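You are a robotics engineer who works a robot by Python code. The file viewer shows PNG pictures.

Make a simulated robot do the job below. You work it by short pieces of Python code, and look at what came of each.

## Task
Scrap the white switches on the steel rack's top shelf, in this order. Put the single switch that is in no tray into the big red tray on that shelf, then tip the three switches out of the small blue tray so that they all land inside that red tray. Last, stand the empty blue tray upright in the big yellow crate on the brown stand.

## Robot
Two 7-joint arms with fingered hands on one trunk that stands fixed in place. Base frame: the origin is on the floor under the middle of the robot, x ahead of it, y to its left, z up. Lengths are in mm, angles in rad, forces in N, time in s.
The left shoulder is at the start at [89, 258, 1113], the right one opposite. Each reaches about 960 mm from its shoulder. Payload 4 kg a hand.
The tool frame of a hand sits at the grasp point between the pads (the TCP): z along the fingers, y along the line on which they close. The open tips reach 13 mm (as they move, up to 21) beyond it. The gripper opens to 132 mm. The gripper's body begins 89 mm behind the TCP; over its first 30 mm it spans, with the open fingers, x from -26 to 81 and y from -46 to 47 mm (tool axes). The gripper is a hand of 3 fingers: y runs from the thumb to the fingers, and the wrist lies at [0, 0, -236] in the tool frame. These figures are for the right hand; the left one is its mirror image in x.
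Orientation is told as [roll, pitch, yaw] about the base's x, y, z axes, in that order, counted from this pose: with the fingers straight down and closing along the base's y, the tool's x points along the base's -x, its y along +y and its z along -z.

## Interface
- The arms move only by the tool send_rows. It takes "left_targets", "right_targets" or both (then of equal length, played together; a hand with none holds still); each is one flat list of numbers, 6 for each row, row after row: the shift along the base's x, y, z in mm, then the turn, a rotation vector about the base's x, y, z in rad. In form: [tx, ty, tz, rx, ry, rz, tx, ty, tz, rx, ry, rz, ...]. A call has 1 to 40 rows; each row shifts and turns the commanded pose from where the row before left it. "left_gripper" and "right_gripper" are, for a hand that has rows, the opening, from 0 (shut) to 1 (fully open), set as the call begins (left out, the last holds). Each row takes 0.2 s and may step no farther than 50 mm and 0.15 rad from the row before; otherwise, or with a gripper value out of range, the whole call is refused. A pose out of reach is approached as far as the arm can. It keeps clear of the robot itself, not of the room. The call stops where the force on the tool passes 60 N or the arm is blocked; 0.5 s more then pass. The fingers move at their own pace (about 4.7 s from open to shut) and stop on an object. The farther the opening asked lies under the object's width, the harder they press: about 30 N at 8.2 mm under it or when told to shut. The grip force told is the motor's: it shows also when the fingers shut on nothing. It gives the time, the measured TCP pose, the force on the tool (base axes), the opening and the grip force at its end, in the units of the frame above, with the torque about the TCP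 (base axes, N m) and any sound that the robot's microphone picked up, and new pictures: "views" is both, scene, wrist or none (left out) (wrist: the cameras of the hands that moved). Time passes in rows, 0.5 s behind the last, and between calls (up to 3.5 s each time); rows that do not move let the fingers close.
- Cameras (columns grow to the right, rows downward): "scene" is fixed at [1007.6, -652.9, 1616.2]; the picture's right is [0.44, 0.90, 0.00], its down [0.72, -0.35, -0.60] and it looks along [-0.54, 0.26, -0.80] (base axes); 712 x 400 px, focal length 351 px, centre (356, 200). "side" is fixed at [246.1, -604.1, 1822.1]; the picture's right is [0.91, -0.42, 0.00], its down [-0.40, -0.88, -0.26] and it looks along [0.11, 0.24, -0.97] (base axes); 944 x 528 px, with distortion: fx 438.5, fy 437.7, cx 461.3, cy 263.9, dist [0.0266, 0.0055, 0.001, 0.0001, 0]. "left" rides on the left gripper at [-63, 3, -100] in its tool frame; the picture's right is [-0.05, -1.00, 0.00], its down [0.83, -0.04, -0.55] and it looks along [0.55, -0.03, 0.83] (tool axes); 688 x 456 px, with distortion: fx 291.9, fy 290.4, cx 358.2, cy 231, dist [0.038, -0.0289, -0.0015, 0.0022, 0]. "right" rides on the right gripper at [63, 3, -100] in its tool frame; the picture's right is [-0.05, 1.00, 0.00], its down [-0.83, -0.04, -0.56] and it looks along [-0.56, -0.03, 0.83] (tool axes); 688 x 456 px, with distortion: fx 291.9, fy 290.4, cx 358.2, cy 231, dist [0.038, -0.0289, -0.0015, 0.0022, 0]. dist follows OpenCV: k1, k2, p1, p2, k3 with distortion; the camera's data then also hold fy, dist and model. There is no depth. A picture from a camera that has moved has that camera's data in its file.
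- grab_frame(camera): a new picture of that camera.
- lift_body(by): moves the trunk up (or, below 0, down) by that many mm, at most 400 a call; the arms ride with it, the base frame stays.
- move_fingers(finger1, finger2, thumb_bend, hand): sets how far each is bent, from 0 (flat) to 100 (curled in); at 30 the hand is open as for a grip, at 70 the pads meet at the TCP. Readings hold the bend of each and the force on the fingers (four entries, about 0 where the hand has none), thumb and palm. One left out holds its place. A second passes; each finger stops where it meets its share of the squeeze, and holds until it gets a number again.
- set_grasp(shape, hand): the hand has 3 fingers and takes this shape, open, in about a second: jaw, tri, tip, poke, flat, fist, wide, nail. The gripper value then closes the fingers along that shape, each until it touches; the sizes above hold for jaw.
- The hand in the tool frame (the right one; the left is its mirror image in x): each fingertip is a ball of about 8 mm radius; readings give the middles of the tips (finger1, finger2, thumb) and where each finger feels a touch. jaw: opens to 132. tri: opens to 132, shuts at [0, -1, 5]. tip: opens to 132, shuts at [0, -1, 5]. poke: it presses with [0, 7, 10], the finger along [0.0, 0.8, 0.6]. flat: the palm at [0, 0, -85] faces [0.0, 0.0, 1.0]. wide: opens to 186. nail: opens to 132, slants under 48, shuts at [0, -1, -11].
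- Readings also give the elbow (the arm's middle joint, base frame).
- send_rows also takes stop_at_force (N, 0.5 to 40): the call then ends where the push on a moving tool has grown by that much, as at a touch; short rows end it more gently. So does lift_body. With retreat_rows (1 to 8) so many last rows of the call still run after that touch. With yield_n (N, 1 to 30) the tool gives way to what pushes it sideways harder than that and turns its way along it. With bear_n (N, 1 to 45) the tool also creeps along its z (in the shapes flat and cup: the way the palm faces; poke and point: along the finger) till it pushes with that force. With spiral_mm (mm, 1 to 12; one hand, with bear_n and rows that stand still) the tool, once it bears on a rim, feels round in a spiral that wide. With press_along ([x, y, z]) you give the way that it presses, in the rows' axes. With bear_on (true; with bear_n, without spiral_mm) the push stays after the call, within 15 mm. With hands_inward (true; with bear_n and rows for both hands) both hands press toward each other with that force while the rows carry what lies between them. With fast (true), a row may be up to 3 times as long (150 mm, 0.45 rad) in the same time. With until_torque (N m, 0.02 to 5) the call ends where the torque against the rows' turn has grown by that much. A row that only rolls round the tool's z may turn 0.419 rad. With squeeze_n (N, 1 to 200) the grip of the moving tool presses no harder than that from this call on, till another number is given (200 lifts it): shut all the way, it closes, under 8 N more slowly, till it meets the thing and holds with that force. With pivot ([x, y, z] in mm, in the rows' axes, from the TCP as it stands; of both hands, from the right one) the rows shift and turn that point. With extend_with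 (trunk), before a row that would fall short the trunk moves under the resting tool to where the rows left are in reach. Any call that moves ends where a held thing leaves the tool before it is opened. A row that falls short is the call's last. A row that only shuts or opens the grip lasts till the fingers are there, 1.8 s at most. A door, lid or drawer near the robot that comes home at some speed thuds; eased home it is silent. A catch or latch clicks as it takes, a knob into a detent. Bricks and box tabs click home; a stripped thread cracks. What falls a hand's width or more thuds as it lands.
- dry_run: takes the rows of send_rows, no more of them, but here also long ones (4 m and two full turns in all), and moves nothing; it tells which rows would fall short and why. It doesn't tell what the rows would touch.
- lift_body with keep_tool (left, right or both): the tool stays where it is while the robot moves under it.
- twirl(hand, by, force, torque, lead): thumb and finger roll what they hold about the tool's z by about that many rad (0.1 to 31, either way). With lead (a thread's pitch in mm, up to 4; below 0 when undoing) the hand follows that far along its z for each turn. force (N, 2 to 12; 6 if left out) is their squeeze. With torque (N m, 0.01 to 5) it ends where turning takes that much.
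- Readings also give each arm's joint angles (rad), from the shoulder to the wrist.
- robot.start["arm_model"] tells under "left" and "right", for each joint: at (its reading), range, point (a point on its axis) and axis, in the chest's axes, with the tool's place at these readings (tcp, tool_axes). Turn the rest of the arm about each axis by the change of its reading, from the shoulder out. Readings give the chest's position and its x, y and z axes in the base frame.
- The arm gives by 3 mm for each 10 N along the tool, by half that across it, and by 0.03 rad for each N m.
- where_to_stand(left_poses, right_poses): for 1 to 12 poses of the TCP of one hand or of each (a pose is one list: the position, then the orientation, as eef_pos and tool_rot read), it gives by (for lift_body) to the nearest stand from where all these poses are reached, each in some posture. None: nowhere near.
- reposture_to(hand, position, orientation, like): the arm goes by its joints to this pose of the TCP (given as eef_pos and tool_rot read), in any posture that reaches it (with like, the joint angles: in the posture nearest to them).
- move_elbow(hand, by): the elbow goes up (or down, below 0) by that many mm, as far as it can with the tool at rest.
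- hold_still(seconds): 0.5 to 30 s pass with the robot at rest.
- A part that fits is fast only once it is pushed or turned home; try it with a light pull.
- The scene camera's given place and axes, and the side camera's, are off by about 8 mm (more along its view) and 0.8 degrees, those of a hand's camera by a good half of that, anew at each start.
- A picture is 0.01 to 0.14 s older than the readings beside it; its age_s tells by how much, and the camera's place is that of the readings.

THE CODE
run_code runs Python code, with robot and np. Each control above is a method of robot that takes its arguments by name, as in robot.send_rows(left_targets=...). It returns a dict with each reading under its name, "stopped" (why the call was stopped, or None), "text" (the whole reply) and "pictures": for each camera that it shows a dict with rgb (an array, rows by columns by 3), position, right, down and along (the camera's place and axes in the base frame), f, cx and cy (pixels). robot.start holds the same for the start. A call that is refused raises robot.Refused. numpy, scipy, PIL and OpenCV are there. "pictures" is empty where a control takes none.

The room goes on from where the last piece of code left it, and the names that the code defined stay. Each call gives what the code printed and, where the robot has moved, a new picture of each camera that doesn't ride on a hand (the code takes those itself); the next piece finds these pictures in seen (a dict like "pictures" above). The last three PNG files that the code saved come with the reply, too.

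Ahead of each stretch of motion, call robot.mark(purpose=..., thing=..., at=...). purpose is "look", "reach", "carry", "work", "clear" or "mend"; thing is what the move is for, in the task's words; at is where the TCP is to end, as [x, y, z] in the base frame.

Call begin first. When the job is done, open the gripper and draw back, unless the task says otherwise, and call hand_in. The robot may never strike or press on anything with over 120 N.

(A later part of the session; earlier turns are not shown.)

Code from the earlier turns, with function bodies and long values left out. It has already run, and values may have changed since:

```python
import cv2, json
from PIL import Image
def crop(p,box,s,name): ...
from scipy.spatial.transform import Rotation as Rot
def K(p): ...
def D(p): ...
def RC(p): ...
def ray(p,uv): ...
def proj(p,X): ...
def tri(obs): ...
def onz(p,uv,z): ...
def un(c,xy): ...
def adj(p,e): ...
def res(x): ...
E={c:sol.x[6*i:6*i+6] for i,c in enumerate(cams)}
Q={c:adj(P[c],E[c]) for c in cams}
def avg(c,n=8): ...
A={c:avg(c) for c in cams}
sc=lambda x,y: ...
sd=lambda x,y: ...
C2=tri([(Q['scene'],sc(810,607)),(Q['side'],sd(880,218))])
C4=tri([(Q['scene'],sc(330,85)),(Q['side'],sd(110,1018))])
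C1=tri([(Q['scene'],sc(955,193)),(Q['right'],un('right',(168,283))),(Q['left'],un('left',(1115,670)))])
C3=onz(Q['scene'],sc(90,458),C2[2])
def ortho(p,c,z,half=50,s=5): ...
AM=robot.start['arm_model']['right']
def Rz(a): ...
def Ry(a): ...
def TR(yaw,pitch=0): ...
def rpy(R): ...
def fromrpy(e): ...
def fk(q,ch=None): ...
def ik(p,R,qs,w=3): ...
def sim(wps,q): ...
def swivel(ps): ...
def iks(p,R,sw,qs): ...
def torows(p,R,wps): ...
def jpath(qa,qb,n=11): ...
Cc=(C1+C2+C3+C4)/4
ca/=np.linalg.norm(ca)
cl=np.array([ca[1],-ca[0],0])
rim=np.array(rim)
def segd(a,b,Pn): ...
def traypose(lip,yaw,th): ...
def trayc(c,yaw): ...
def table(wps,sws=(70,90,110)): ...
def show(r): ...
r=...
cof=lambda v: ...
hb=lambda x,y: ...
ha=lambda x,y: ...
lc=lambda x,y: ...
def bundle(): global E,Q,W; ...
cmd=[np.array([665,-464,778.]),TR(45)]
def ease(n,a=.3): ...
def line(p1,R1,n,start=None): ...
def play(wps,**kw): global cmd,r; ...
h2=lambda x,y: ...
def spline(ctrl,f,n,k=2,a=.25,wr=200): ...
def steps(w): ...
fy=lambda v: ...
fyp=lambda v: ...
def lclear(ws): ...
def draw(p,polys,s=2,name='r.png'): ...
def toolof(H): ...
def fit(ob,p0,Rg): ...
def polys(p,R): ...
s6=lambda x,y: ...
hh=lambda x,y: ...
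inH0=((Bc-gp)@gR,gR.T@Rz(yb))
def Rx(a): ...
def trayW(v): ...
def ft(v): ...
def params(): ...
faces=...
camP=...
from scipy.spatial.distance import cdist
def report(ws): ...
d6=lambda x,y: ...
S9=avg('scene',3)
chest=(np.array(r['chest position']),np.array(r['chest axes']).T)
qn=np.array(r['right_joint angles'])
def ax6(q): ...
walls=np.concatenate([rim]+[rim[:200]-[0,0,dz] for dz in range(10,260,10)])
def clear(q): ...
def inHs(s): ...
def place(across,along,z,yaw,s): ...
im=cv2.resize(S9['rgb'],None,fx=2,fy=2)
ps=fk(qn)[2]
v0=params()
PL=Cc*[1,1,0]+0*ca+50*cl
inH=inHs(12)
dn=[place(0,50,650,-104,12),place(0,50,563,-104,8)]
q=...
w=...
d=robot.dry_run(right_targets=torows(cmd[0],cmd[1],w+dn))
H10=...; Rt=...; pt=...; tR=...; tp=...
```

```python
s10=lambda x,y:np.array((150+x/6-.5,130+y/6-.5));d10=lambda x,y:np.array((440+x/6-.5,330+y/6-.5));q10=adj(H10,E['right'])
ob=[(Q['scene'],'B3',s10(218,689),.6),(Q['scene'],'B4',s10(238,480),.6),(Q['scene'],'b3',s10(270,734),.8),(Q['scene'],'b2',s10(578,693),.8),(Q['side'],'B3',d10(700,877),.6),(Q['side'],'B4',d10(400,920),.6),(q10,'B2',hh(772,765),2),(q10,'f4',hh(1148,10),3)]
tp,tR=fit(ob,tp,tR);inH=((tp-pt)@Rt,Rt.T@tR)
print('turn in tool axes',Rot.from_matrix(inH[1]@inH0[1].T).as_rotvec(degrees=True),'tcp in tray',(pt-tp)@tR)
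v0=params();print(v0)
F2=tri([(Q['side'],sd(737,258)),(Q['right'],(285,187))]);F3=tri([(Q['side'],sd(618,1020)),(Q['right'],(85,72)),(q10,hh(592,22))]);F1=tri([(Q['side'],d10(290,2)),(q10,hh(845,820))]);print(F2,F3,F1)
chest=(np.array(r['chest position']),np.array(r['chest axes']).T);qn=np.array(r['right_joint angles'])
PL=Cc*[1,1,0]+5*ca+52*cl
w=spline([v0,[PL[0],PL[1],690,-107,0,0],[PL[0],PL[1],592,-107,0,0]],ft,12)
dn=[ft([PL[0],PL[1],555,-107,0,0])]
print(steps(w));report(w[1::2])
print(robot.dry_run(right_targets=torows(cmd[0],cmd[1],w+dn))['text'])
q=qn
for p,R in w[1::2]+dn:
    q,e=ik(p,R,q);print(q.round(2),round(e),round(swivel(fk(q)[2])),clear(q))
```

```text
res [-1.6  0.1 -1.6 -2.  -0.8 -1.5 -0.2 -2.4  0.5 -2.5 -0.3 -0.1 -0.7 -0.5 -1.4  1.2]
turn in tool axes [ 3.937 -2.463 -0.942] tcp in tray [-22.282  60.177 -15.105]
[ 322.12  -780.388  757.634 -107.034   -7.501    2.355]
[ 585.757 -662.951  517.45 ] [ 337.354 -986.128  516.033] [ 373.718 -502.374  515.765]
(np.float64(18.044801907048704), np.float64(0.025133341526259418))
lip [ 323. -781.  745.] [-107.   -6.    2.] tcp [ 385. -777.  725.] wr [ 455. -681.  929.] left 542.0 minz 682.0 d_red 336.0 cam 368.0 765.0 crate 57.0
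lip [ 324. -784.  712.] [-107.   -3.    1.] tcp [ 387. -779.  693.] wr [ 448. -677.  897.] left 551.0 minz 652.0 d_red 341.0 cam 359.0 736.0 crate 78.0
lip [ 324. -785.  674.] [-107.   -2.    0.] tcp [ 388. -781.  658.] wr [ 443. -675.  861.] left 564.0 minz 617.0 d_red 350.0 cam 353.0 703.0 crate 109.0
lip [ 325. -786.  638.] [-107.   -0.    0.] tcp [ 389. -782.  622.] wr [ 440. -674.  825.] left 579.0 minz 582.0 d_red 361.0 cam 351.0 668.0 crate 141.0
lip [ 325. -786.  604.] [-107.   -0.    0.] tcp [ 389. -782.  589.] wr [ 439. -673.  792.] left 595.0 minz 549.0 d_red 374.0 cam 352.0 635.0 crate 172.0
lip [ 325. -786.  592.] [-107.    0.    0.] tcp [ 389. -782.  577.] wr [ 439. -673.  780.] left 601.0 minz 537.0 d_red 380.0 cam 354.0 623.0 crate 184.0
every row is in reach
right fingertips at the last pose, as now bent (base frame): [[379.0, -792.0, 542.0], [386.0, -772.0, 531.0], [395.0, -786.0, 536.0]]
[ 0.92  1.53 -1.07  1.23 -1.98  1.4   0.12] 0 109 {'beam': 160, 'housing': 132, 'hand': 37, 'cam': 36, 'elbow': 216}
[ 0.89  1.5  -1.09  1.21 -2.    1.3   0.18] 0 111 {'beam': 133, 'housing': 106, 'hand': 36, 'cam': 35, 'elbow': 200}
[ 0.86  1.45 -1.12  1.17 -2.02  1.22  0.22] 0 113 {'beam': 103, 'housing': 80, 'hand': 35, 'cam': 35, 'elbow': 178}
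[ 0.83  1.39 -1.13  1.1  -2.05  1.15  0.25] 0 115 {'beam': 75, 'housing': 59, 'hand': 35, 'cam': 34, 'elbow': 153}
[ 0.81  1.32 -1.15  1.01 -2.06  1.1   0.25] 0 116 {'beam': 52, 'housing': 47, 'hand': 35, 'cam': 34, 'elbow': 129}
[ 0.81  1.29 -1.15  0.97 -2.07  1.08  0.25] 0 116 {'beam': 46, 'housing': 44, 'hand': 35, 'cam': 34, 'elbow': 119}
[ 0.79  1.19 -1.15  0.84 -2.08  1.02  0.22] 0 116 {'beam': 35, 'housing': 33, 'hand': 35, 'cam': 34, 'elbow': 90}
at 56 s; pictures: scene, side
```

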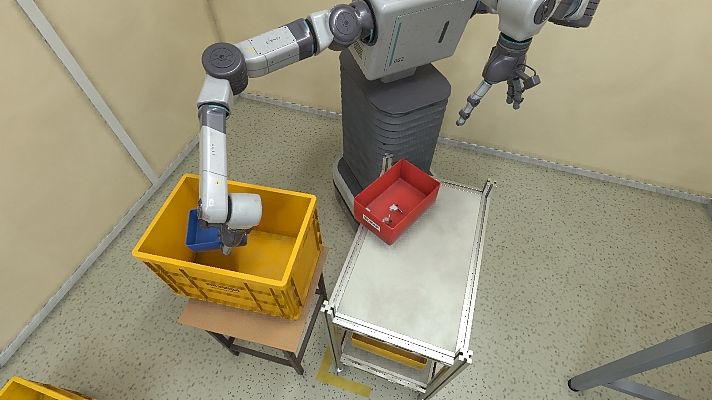

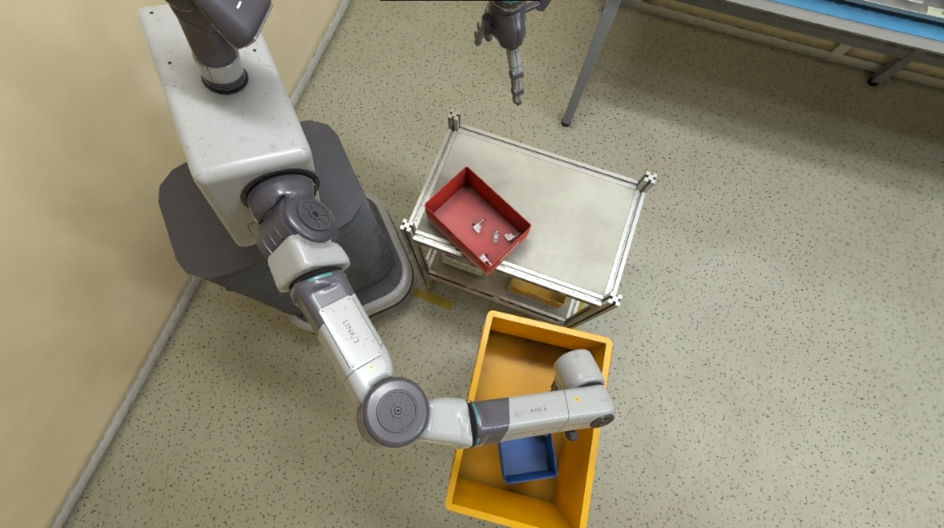

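```python
robot.mark(purpose='carry',thing='empty blue tray',at=[float(x) for x in ft([PL[0],PL[1],571,-107,0,0])[0]])
play(w)
if not r['stopped']:
    play([(cmd[0]-[0,0,z],cmd[1]) for z in (4,8,12,15,17,19,21,23,25,27,29,31,33)],stop_at_force=4)
H11=avg('right',3);pt,Rt=toolof(H11);tp,tR=pt+Rt@inH[0],Rt@inH[1]
draw(adj(H11,E['right']),polys(tp,tR))
```

```text
stopped None
  clock 59.2
  right_eef_pos [387.7, -783.3, 577.0]
  right_tool_rot [0.059, 0.537, 1.259]
  right_ft_force [-0.2, -0.8, -1.5]
  right_wrist_torque [0.02, -0.08, 0.01]
  right_opening 0.2
  right_grasp_force 30.1
  right_bend [71.0, 71.0, 70.0]
  right_finger forces [14.5, 14.4, 0.1, 0.0, 29.0, 0.0]
  right_fingertips [[11.5, 7.5, 4.5], [-12.2, 6.3, 4.6], [0.0, -7.1, 4.8]]
  right_joint angles [0.873, 1.321, -1.253, 1.012, -2.042, 1.063, 0.278]
  right_elbow [162.2, -579.6, 1026.2]
  chest position [54.9, -3.7, 1121.9]
  * right_touch [[12.4, 2.0, 3.7], [-10.6, 1.8, 4.3], [0.3, -0.8, 2.9]]
  * right joints allow a turn about the tool's z of [2.793, -3.142]
  cmd [ 388.797 -782.499  576.895] [0.06  0.532 1.257]
stopped stopped in row 13 (right hand): the force on the tool changed by as much as was asked; the commanded pose now lies on the row's line, as far along as the tool got
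  clock 62.4
  right_eef_pos [388.4, -781.8, 546.9]
  right_tool_rot [0.061, 0.534, 1.258]
  right_ft_force [0.8, 0.7, 1.4]
  right_wrist_torque [-0.02, 0.01, -0.01]
  right_opening 0.2
  right_grasp_force 30.2
  right_bend [71.0, 71.0, 70.0]
  right_finger forces [14.4, 15.1, 0.0, 0.0, 29.2, 0.0]
  right_fingertips [[11.5, 7.5, 4.5], [-12.2, 6.3, 4.6], [0.0, -7.1, 4.8]]
  right_joint angles [0.855, 1.239, -1.255, 0.901, -2.046, 1.021, 0.258]
  right_elbow [177.4, -570.1, 1004.9]
  chest position [54.8, -3.4, 1121.9]
  * right_touch [[12.6, 1.8, 3.9], [-11.3, 2.0, 3.7], [0.3, -0.9, 4.3]]
  * right joints allow a turn about the tool's z of [2.793, -3.142]
  * stopped in row 13 (right hand) the force on the tool changed by as much as was asked; the commanded pose now lies on the row's line, as far along as the tool got
  cmd [ 388.4 -781.8  546.9] [0.061 0.534 1.258]
at 62 s; pictures: scene, side, r.png
```

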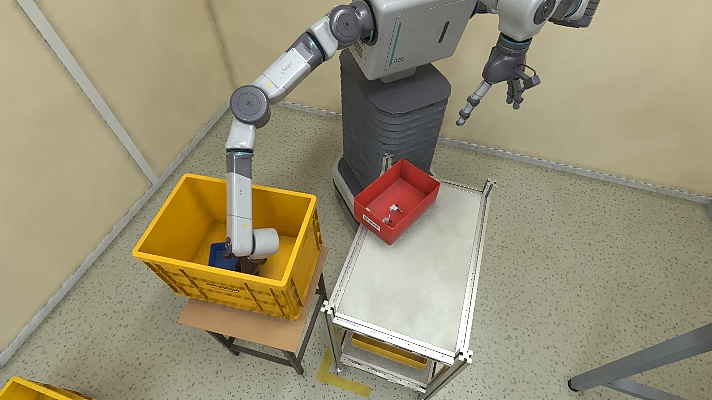

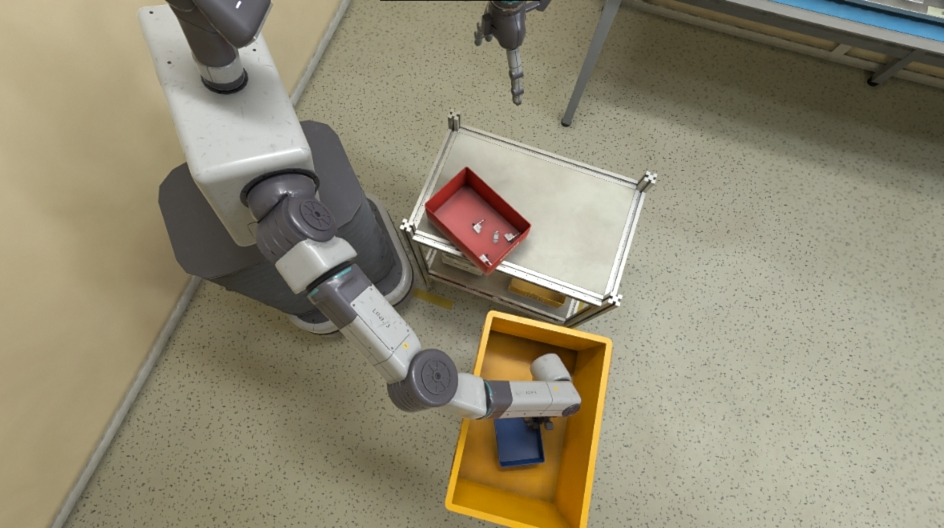

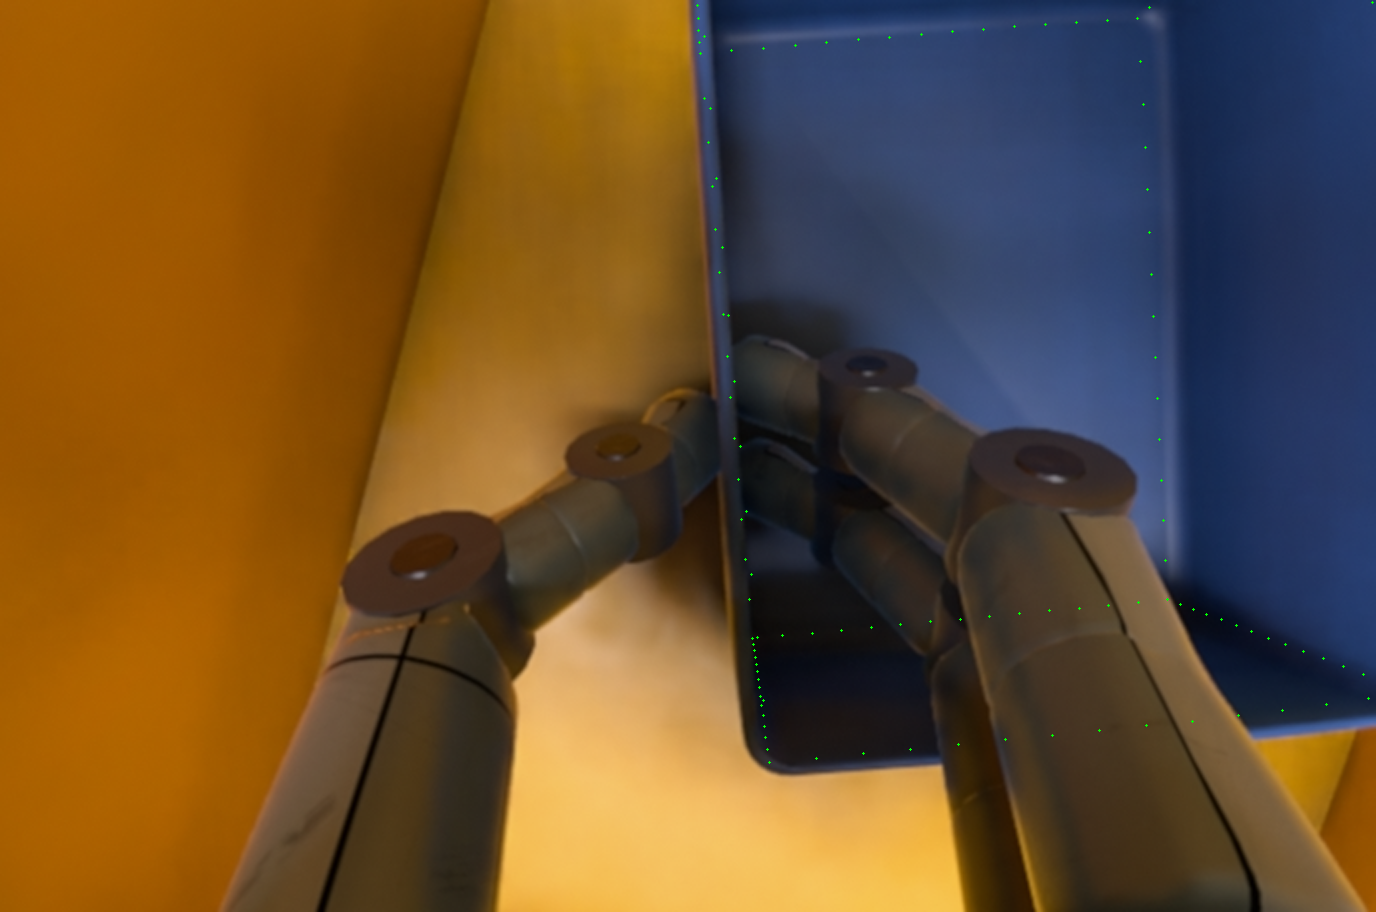

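```python
end=np.array([372,-715,880.])
robot.mark(purpose='clear',thing='empty blue tray',at=[float(x) for x in end])
play([tuple(cmd)]*4+[(cmd[0]+[0,0,z],cmd[1]) for z in (4,13,27,43,56)],right_gripper=0.3,squeeze_n=200)
H12=avg('right',3);draw(adj(H12,E['right']),polys(tp,tR))
R_=cmd[1].copy()
w=spline([cmd[0],cmd[0]-30*ca+[0,0,150],end],lambda v:(v,R_),14)
print(steps(w),robot.dry_run(right_targets=torows(cmd[0],cmd[1],w))['text'])
q=np.array(r['right_joint angles'])
for p,R in w[1::2]:
    q,e=ik(p,R,q);print(p.round(),q.round(2),round(e),clear(q),cdist(p+np.array([[0,-84,0],[0,84,0]])@R.T,walls).min().round())
```

```text
stopped None
  clock 66.0
  right_eef_pos [388.3, -780.3, 603.6]
  right_tool_rot [0.061, 0.534, 1.258]
  right_ft_force [-0.1, 0.3, 0.4]
  right_wrist_torque [0.03, -0.01, -0.01]
  right_opening 39.9
  right_grasp_force 0.0
  right_bend [58.0, 58.0, 58.0]
  right_finger forces [0.1, 0.1, 0.0, 0.1, 0.0, 0.0]
  right_fingertips [[12.3, 27.8, 6.0], [-12.3, 27.3, 4.4], [-0.4, -29.2, 3.8]]
  right_joint angles [0.883, 1.375, -1.234, 1.089, -2.042, 1.108, 0.283]
  right_elbow [156.9, -585.6, 1045.2]
  chest position [54.8, -3.6, 1121.9]
  * right joints allow a turn about the tool's z of [2.618, -3.142]
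  cmd [ 388.4 -781.8  602.9] [0.061 0.534 1.258]
(np.float64(27.12537063285099), np.float64(0.0)) every row is in reach
right fingertips at the last pose, as now bent (base frame): [[343.0, -718.0, 884.0], [350.0, -698.0, 871.0], [399.0, -727.0, 875.0]]
[ 386. -780.  618.] [ 0.89  1.4  -1.23  1.11 -2.04  1.13  0.27] 0 {'beam': 74, 'housing': 56, 'hand': 39, 'cam': 38, 'elbow': 155} 8.0
[ 380. -773.  664.] [ 0.91  1.51 -1.21  1.26 -2.02  1.19  0.29] 0 {'beam': 115, 'housing': 83, 'hand': 48, 'cam': 47, 'elbow': 190} 16.0
[ 375. -763.  717.] [ 0.95  1.62 -1.17  1.4  -2.    1.28  0.3 ] 0 {'beam': 166, 'housing': 123, 'hand': 58, 'cam': 57, 'elbow': 228} 26.0
[ 371. -750.  769.] [ 0.98  1.71 -1.13  1.51 -1.97  1.37  0.29] 0 {'beam': 218, 'housing': 167, 'hand': 73, 'cam': 82, 'elbow': 262} 36.0
[ 370. -735.  821.] [ 1.02  1.77 -1.07  1.6  -1.95  1.47  0.28] 0 {'beam': 270, 'housing': 214, 'hand': 104, 'cam': 125, 'elbow': 293} 66.0
[ 371. -720.  865.] [ 1.05  1.81 -1.    1.66 -1.93  1.57  0.26] 0 {'beam': 309, 'housing': 254, 'hand': 135, 'cam': 166, 'elbow': 315} 107.0
[ 372. -715.  880.] [ 1.06  1.82 -0.98  1.68 -1.92  1.61  0.26] 0 {'beam': 321, 'housing': 268, 'hand': 144, 'cam': 180, 'elbow': 322} 121.0
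at 66 s; pictures: scene, side, r.png
```

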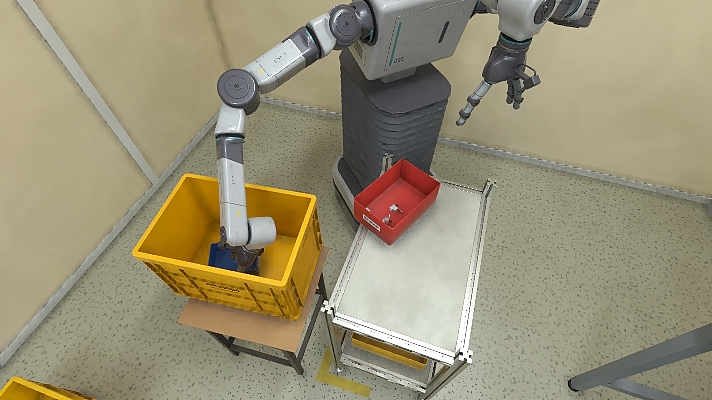

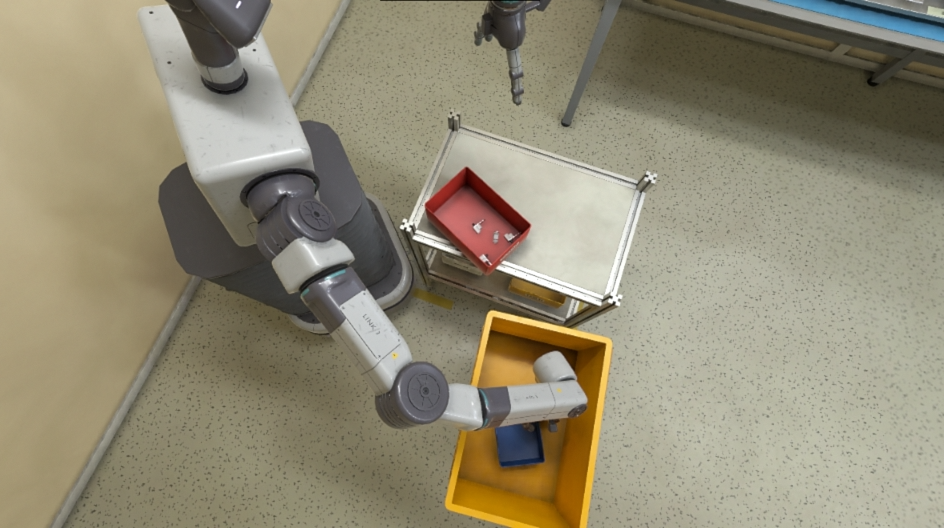

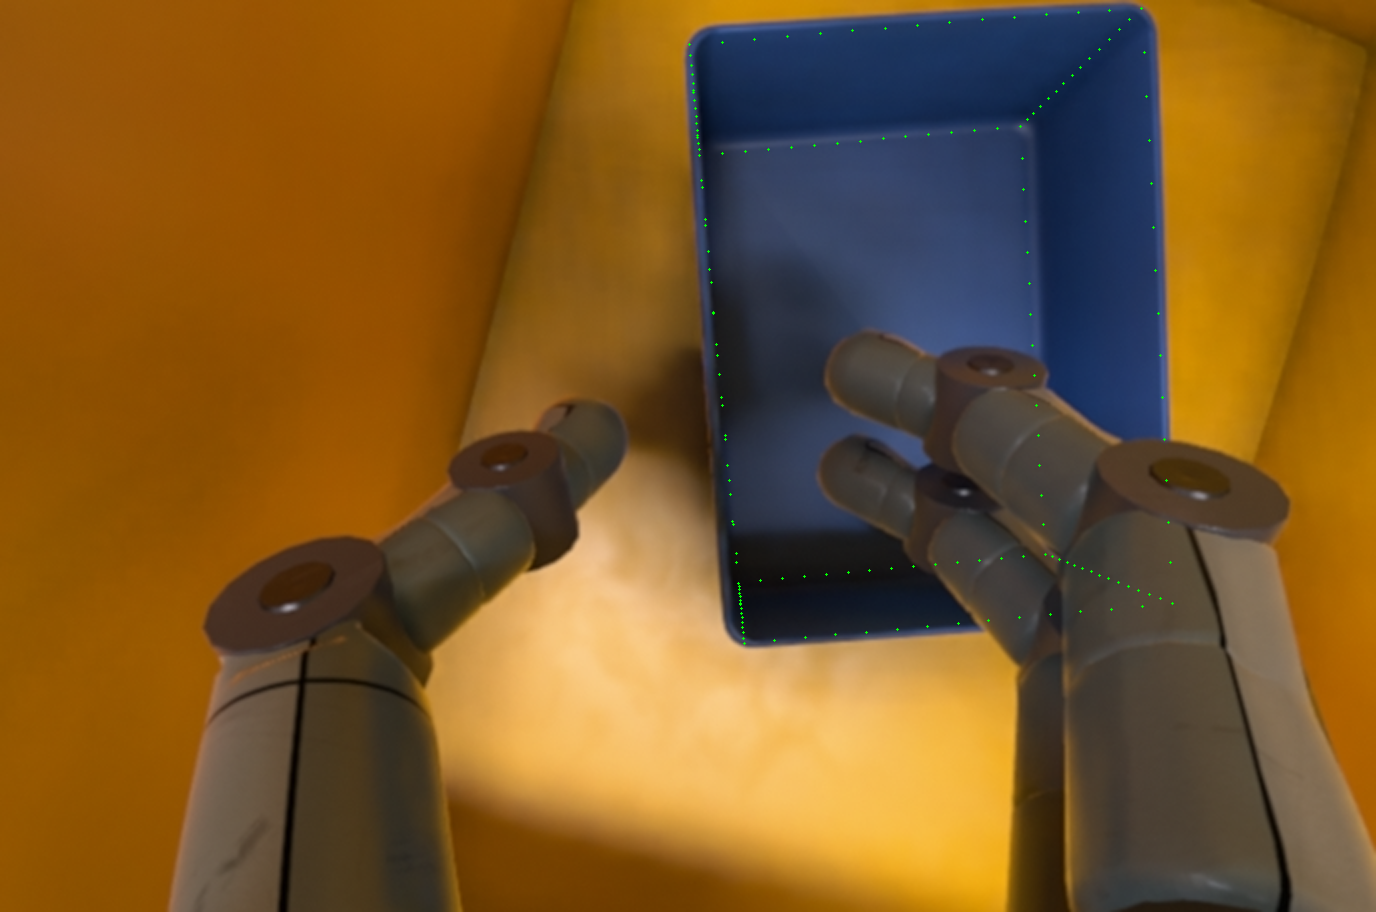

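```python
play(w,right_gripper=1.0)
H13=avg('right',3);crop(H13,(0,0,688,456),2,'r.png')
D13=avg('side',4);crop(D13,(390,100,670,528),3,'b.png')
S13=avg('scene',4)
df=np.abs(S13['rgb'].astype(int)-A['scene']['rgb']).clip(0,85).astype(np.uint8)*3
Image.fromarray(np.vstack([S13['rgb'][130:,100:530],df[130:,100:530]])).resize((860,1080),Image.BICUBIC).save('a.png')
```

```text
stopped None
  clock 69.2
  right_eef_pos [373.3, -714.4, 879.6]
  right_tool_rot [0.061, 0.536, 1.258]
  right_ft_force [0.6, 0.0, -1.0]
  right_wrist_torque [0.03, 0.02, -0.03]
  right_opening 131.9
  right_grasp_force 0.0
  right_bend [30.0, 30.0, 26.0]
  right_finger forces [0.1, 0.0, 0.1, 0.0, 0.1, 0.1]
  right_fingertips [[11.8, 74.5, 5.3], [-12.1, 74.2, 5.3], [0.5, -75.8, 4.8]]
  right_joint angles [1.077, 1.827, -0.986, 1.693, -1.923, 1.609, 0.265]
  right_elbow [55.6, -593.9, 1166.8]
  chest position [53.1, -3.5, 1121.5]
  * right joints allow a turn about the tool's z of [2.793, -3.316]
  cmd [ 372. -715.  880.] [0.061 0.534 1.258]
at 69 s; pictures: scene, side, r.png, b.png, a.png
```

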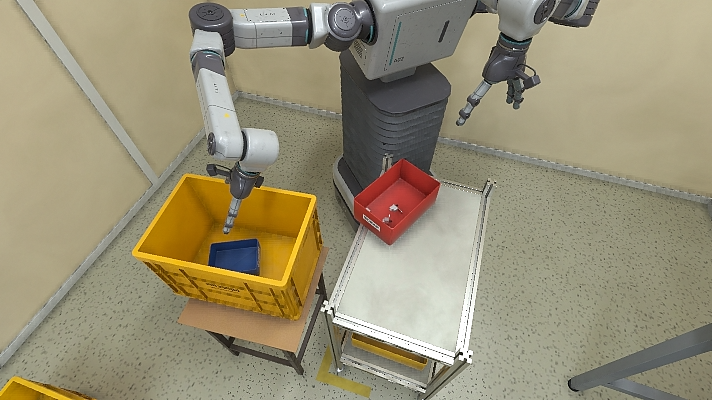

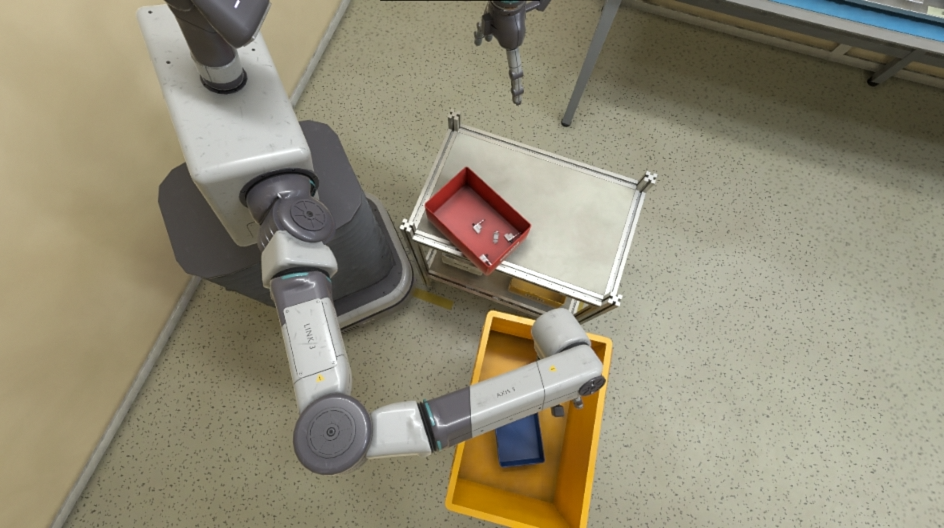

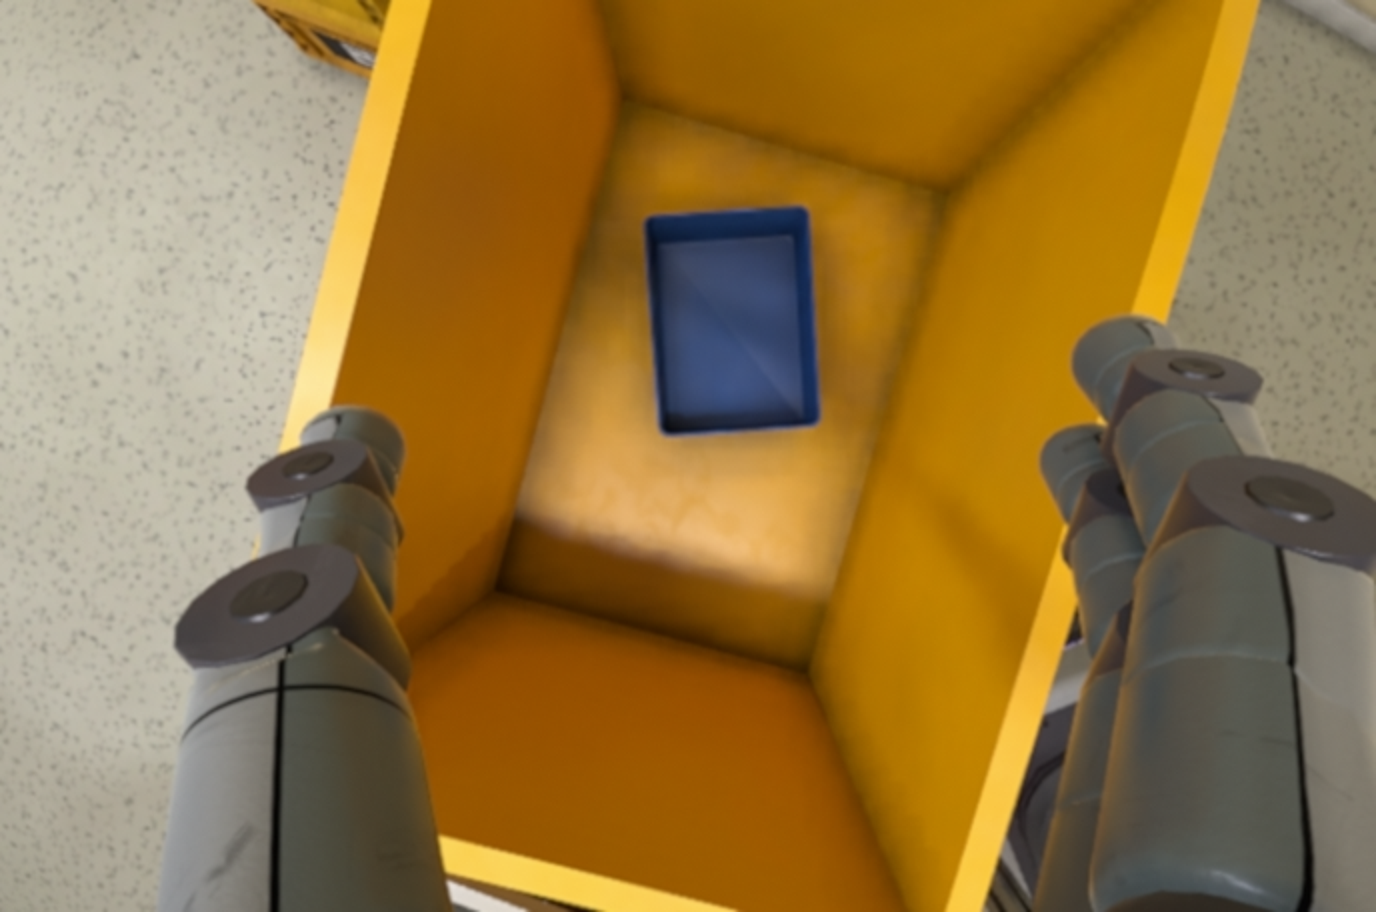

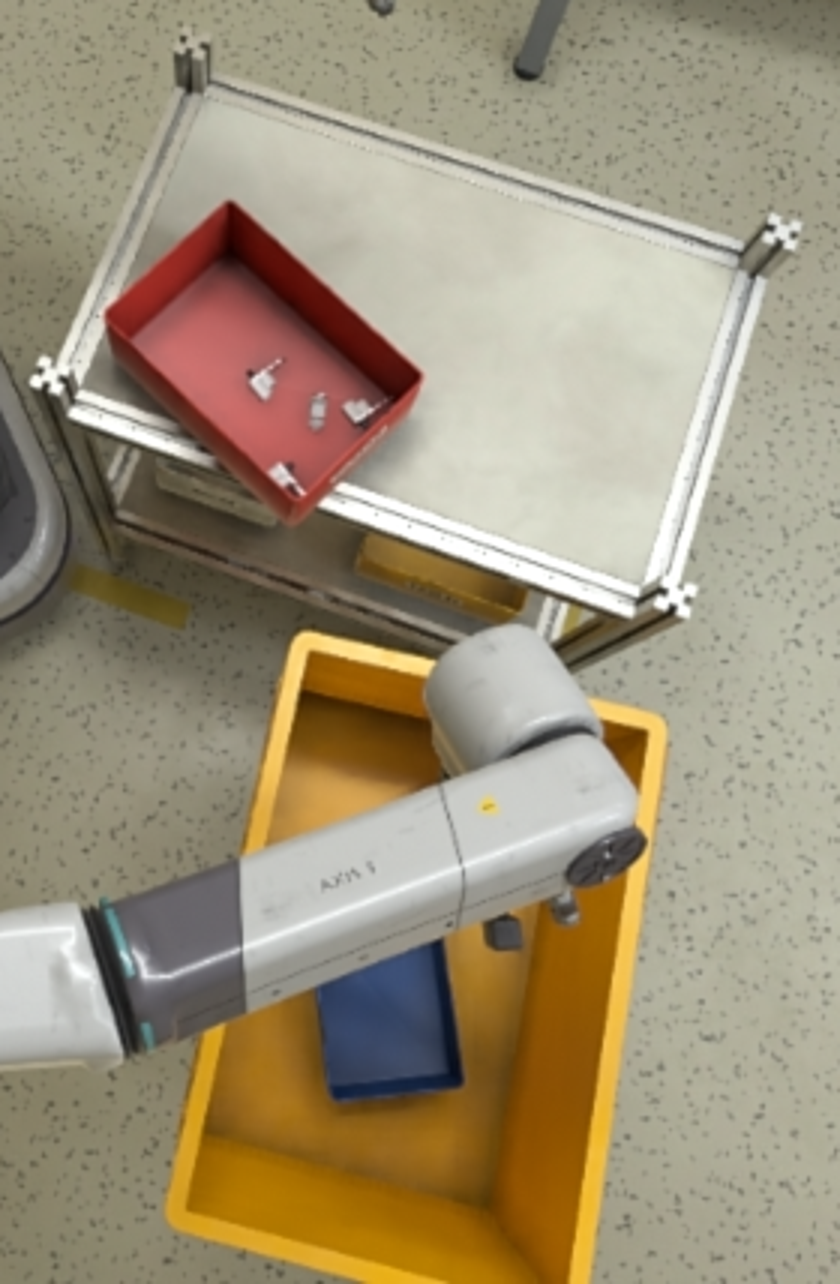

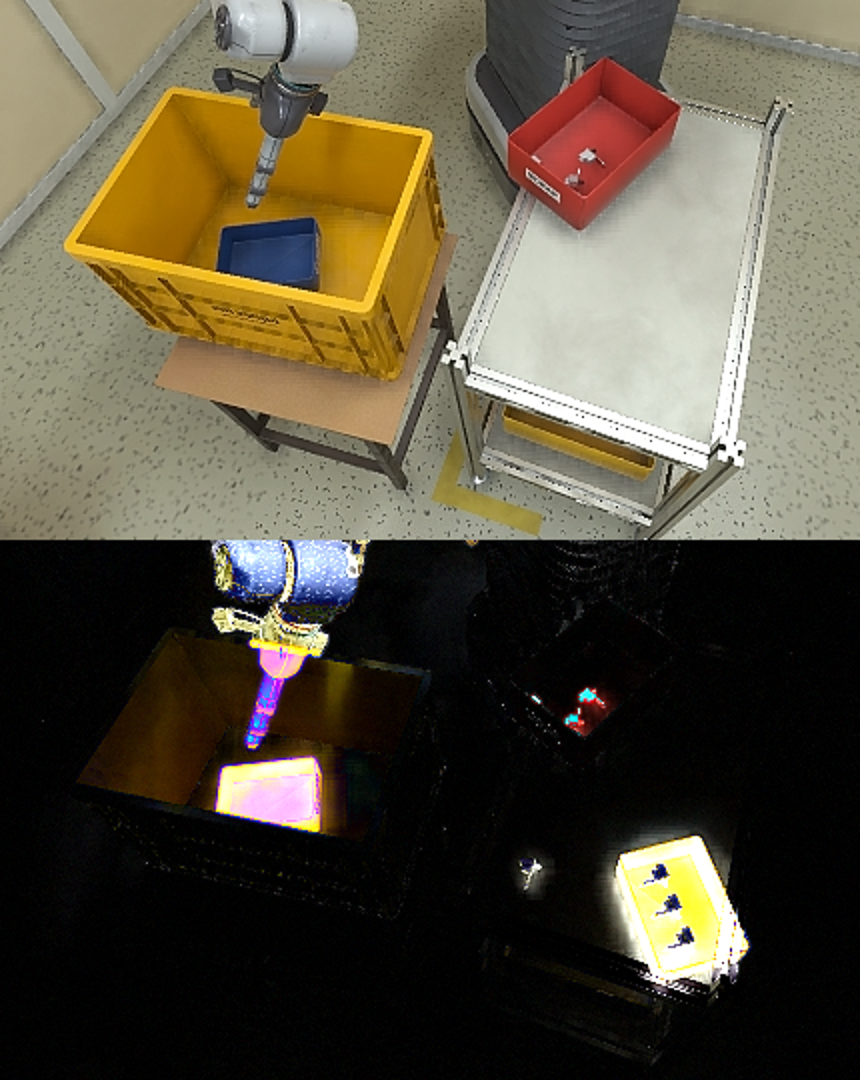

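Request:
hand_in()

```text
Handed in.
```

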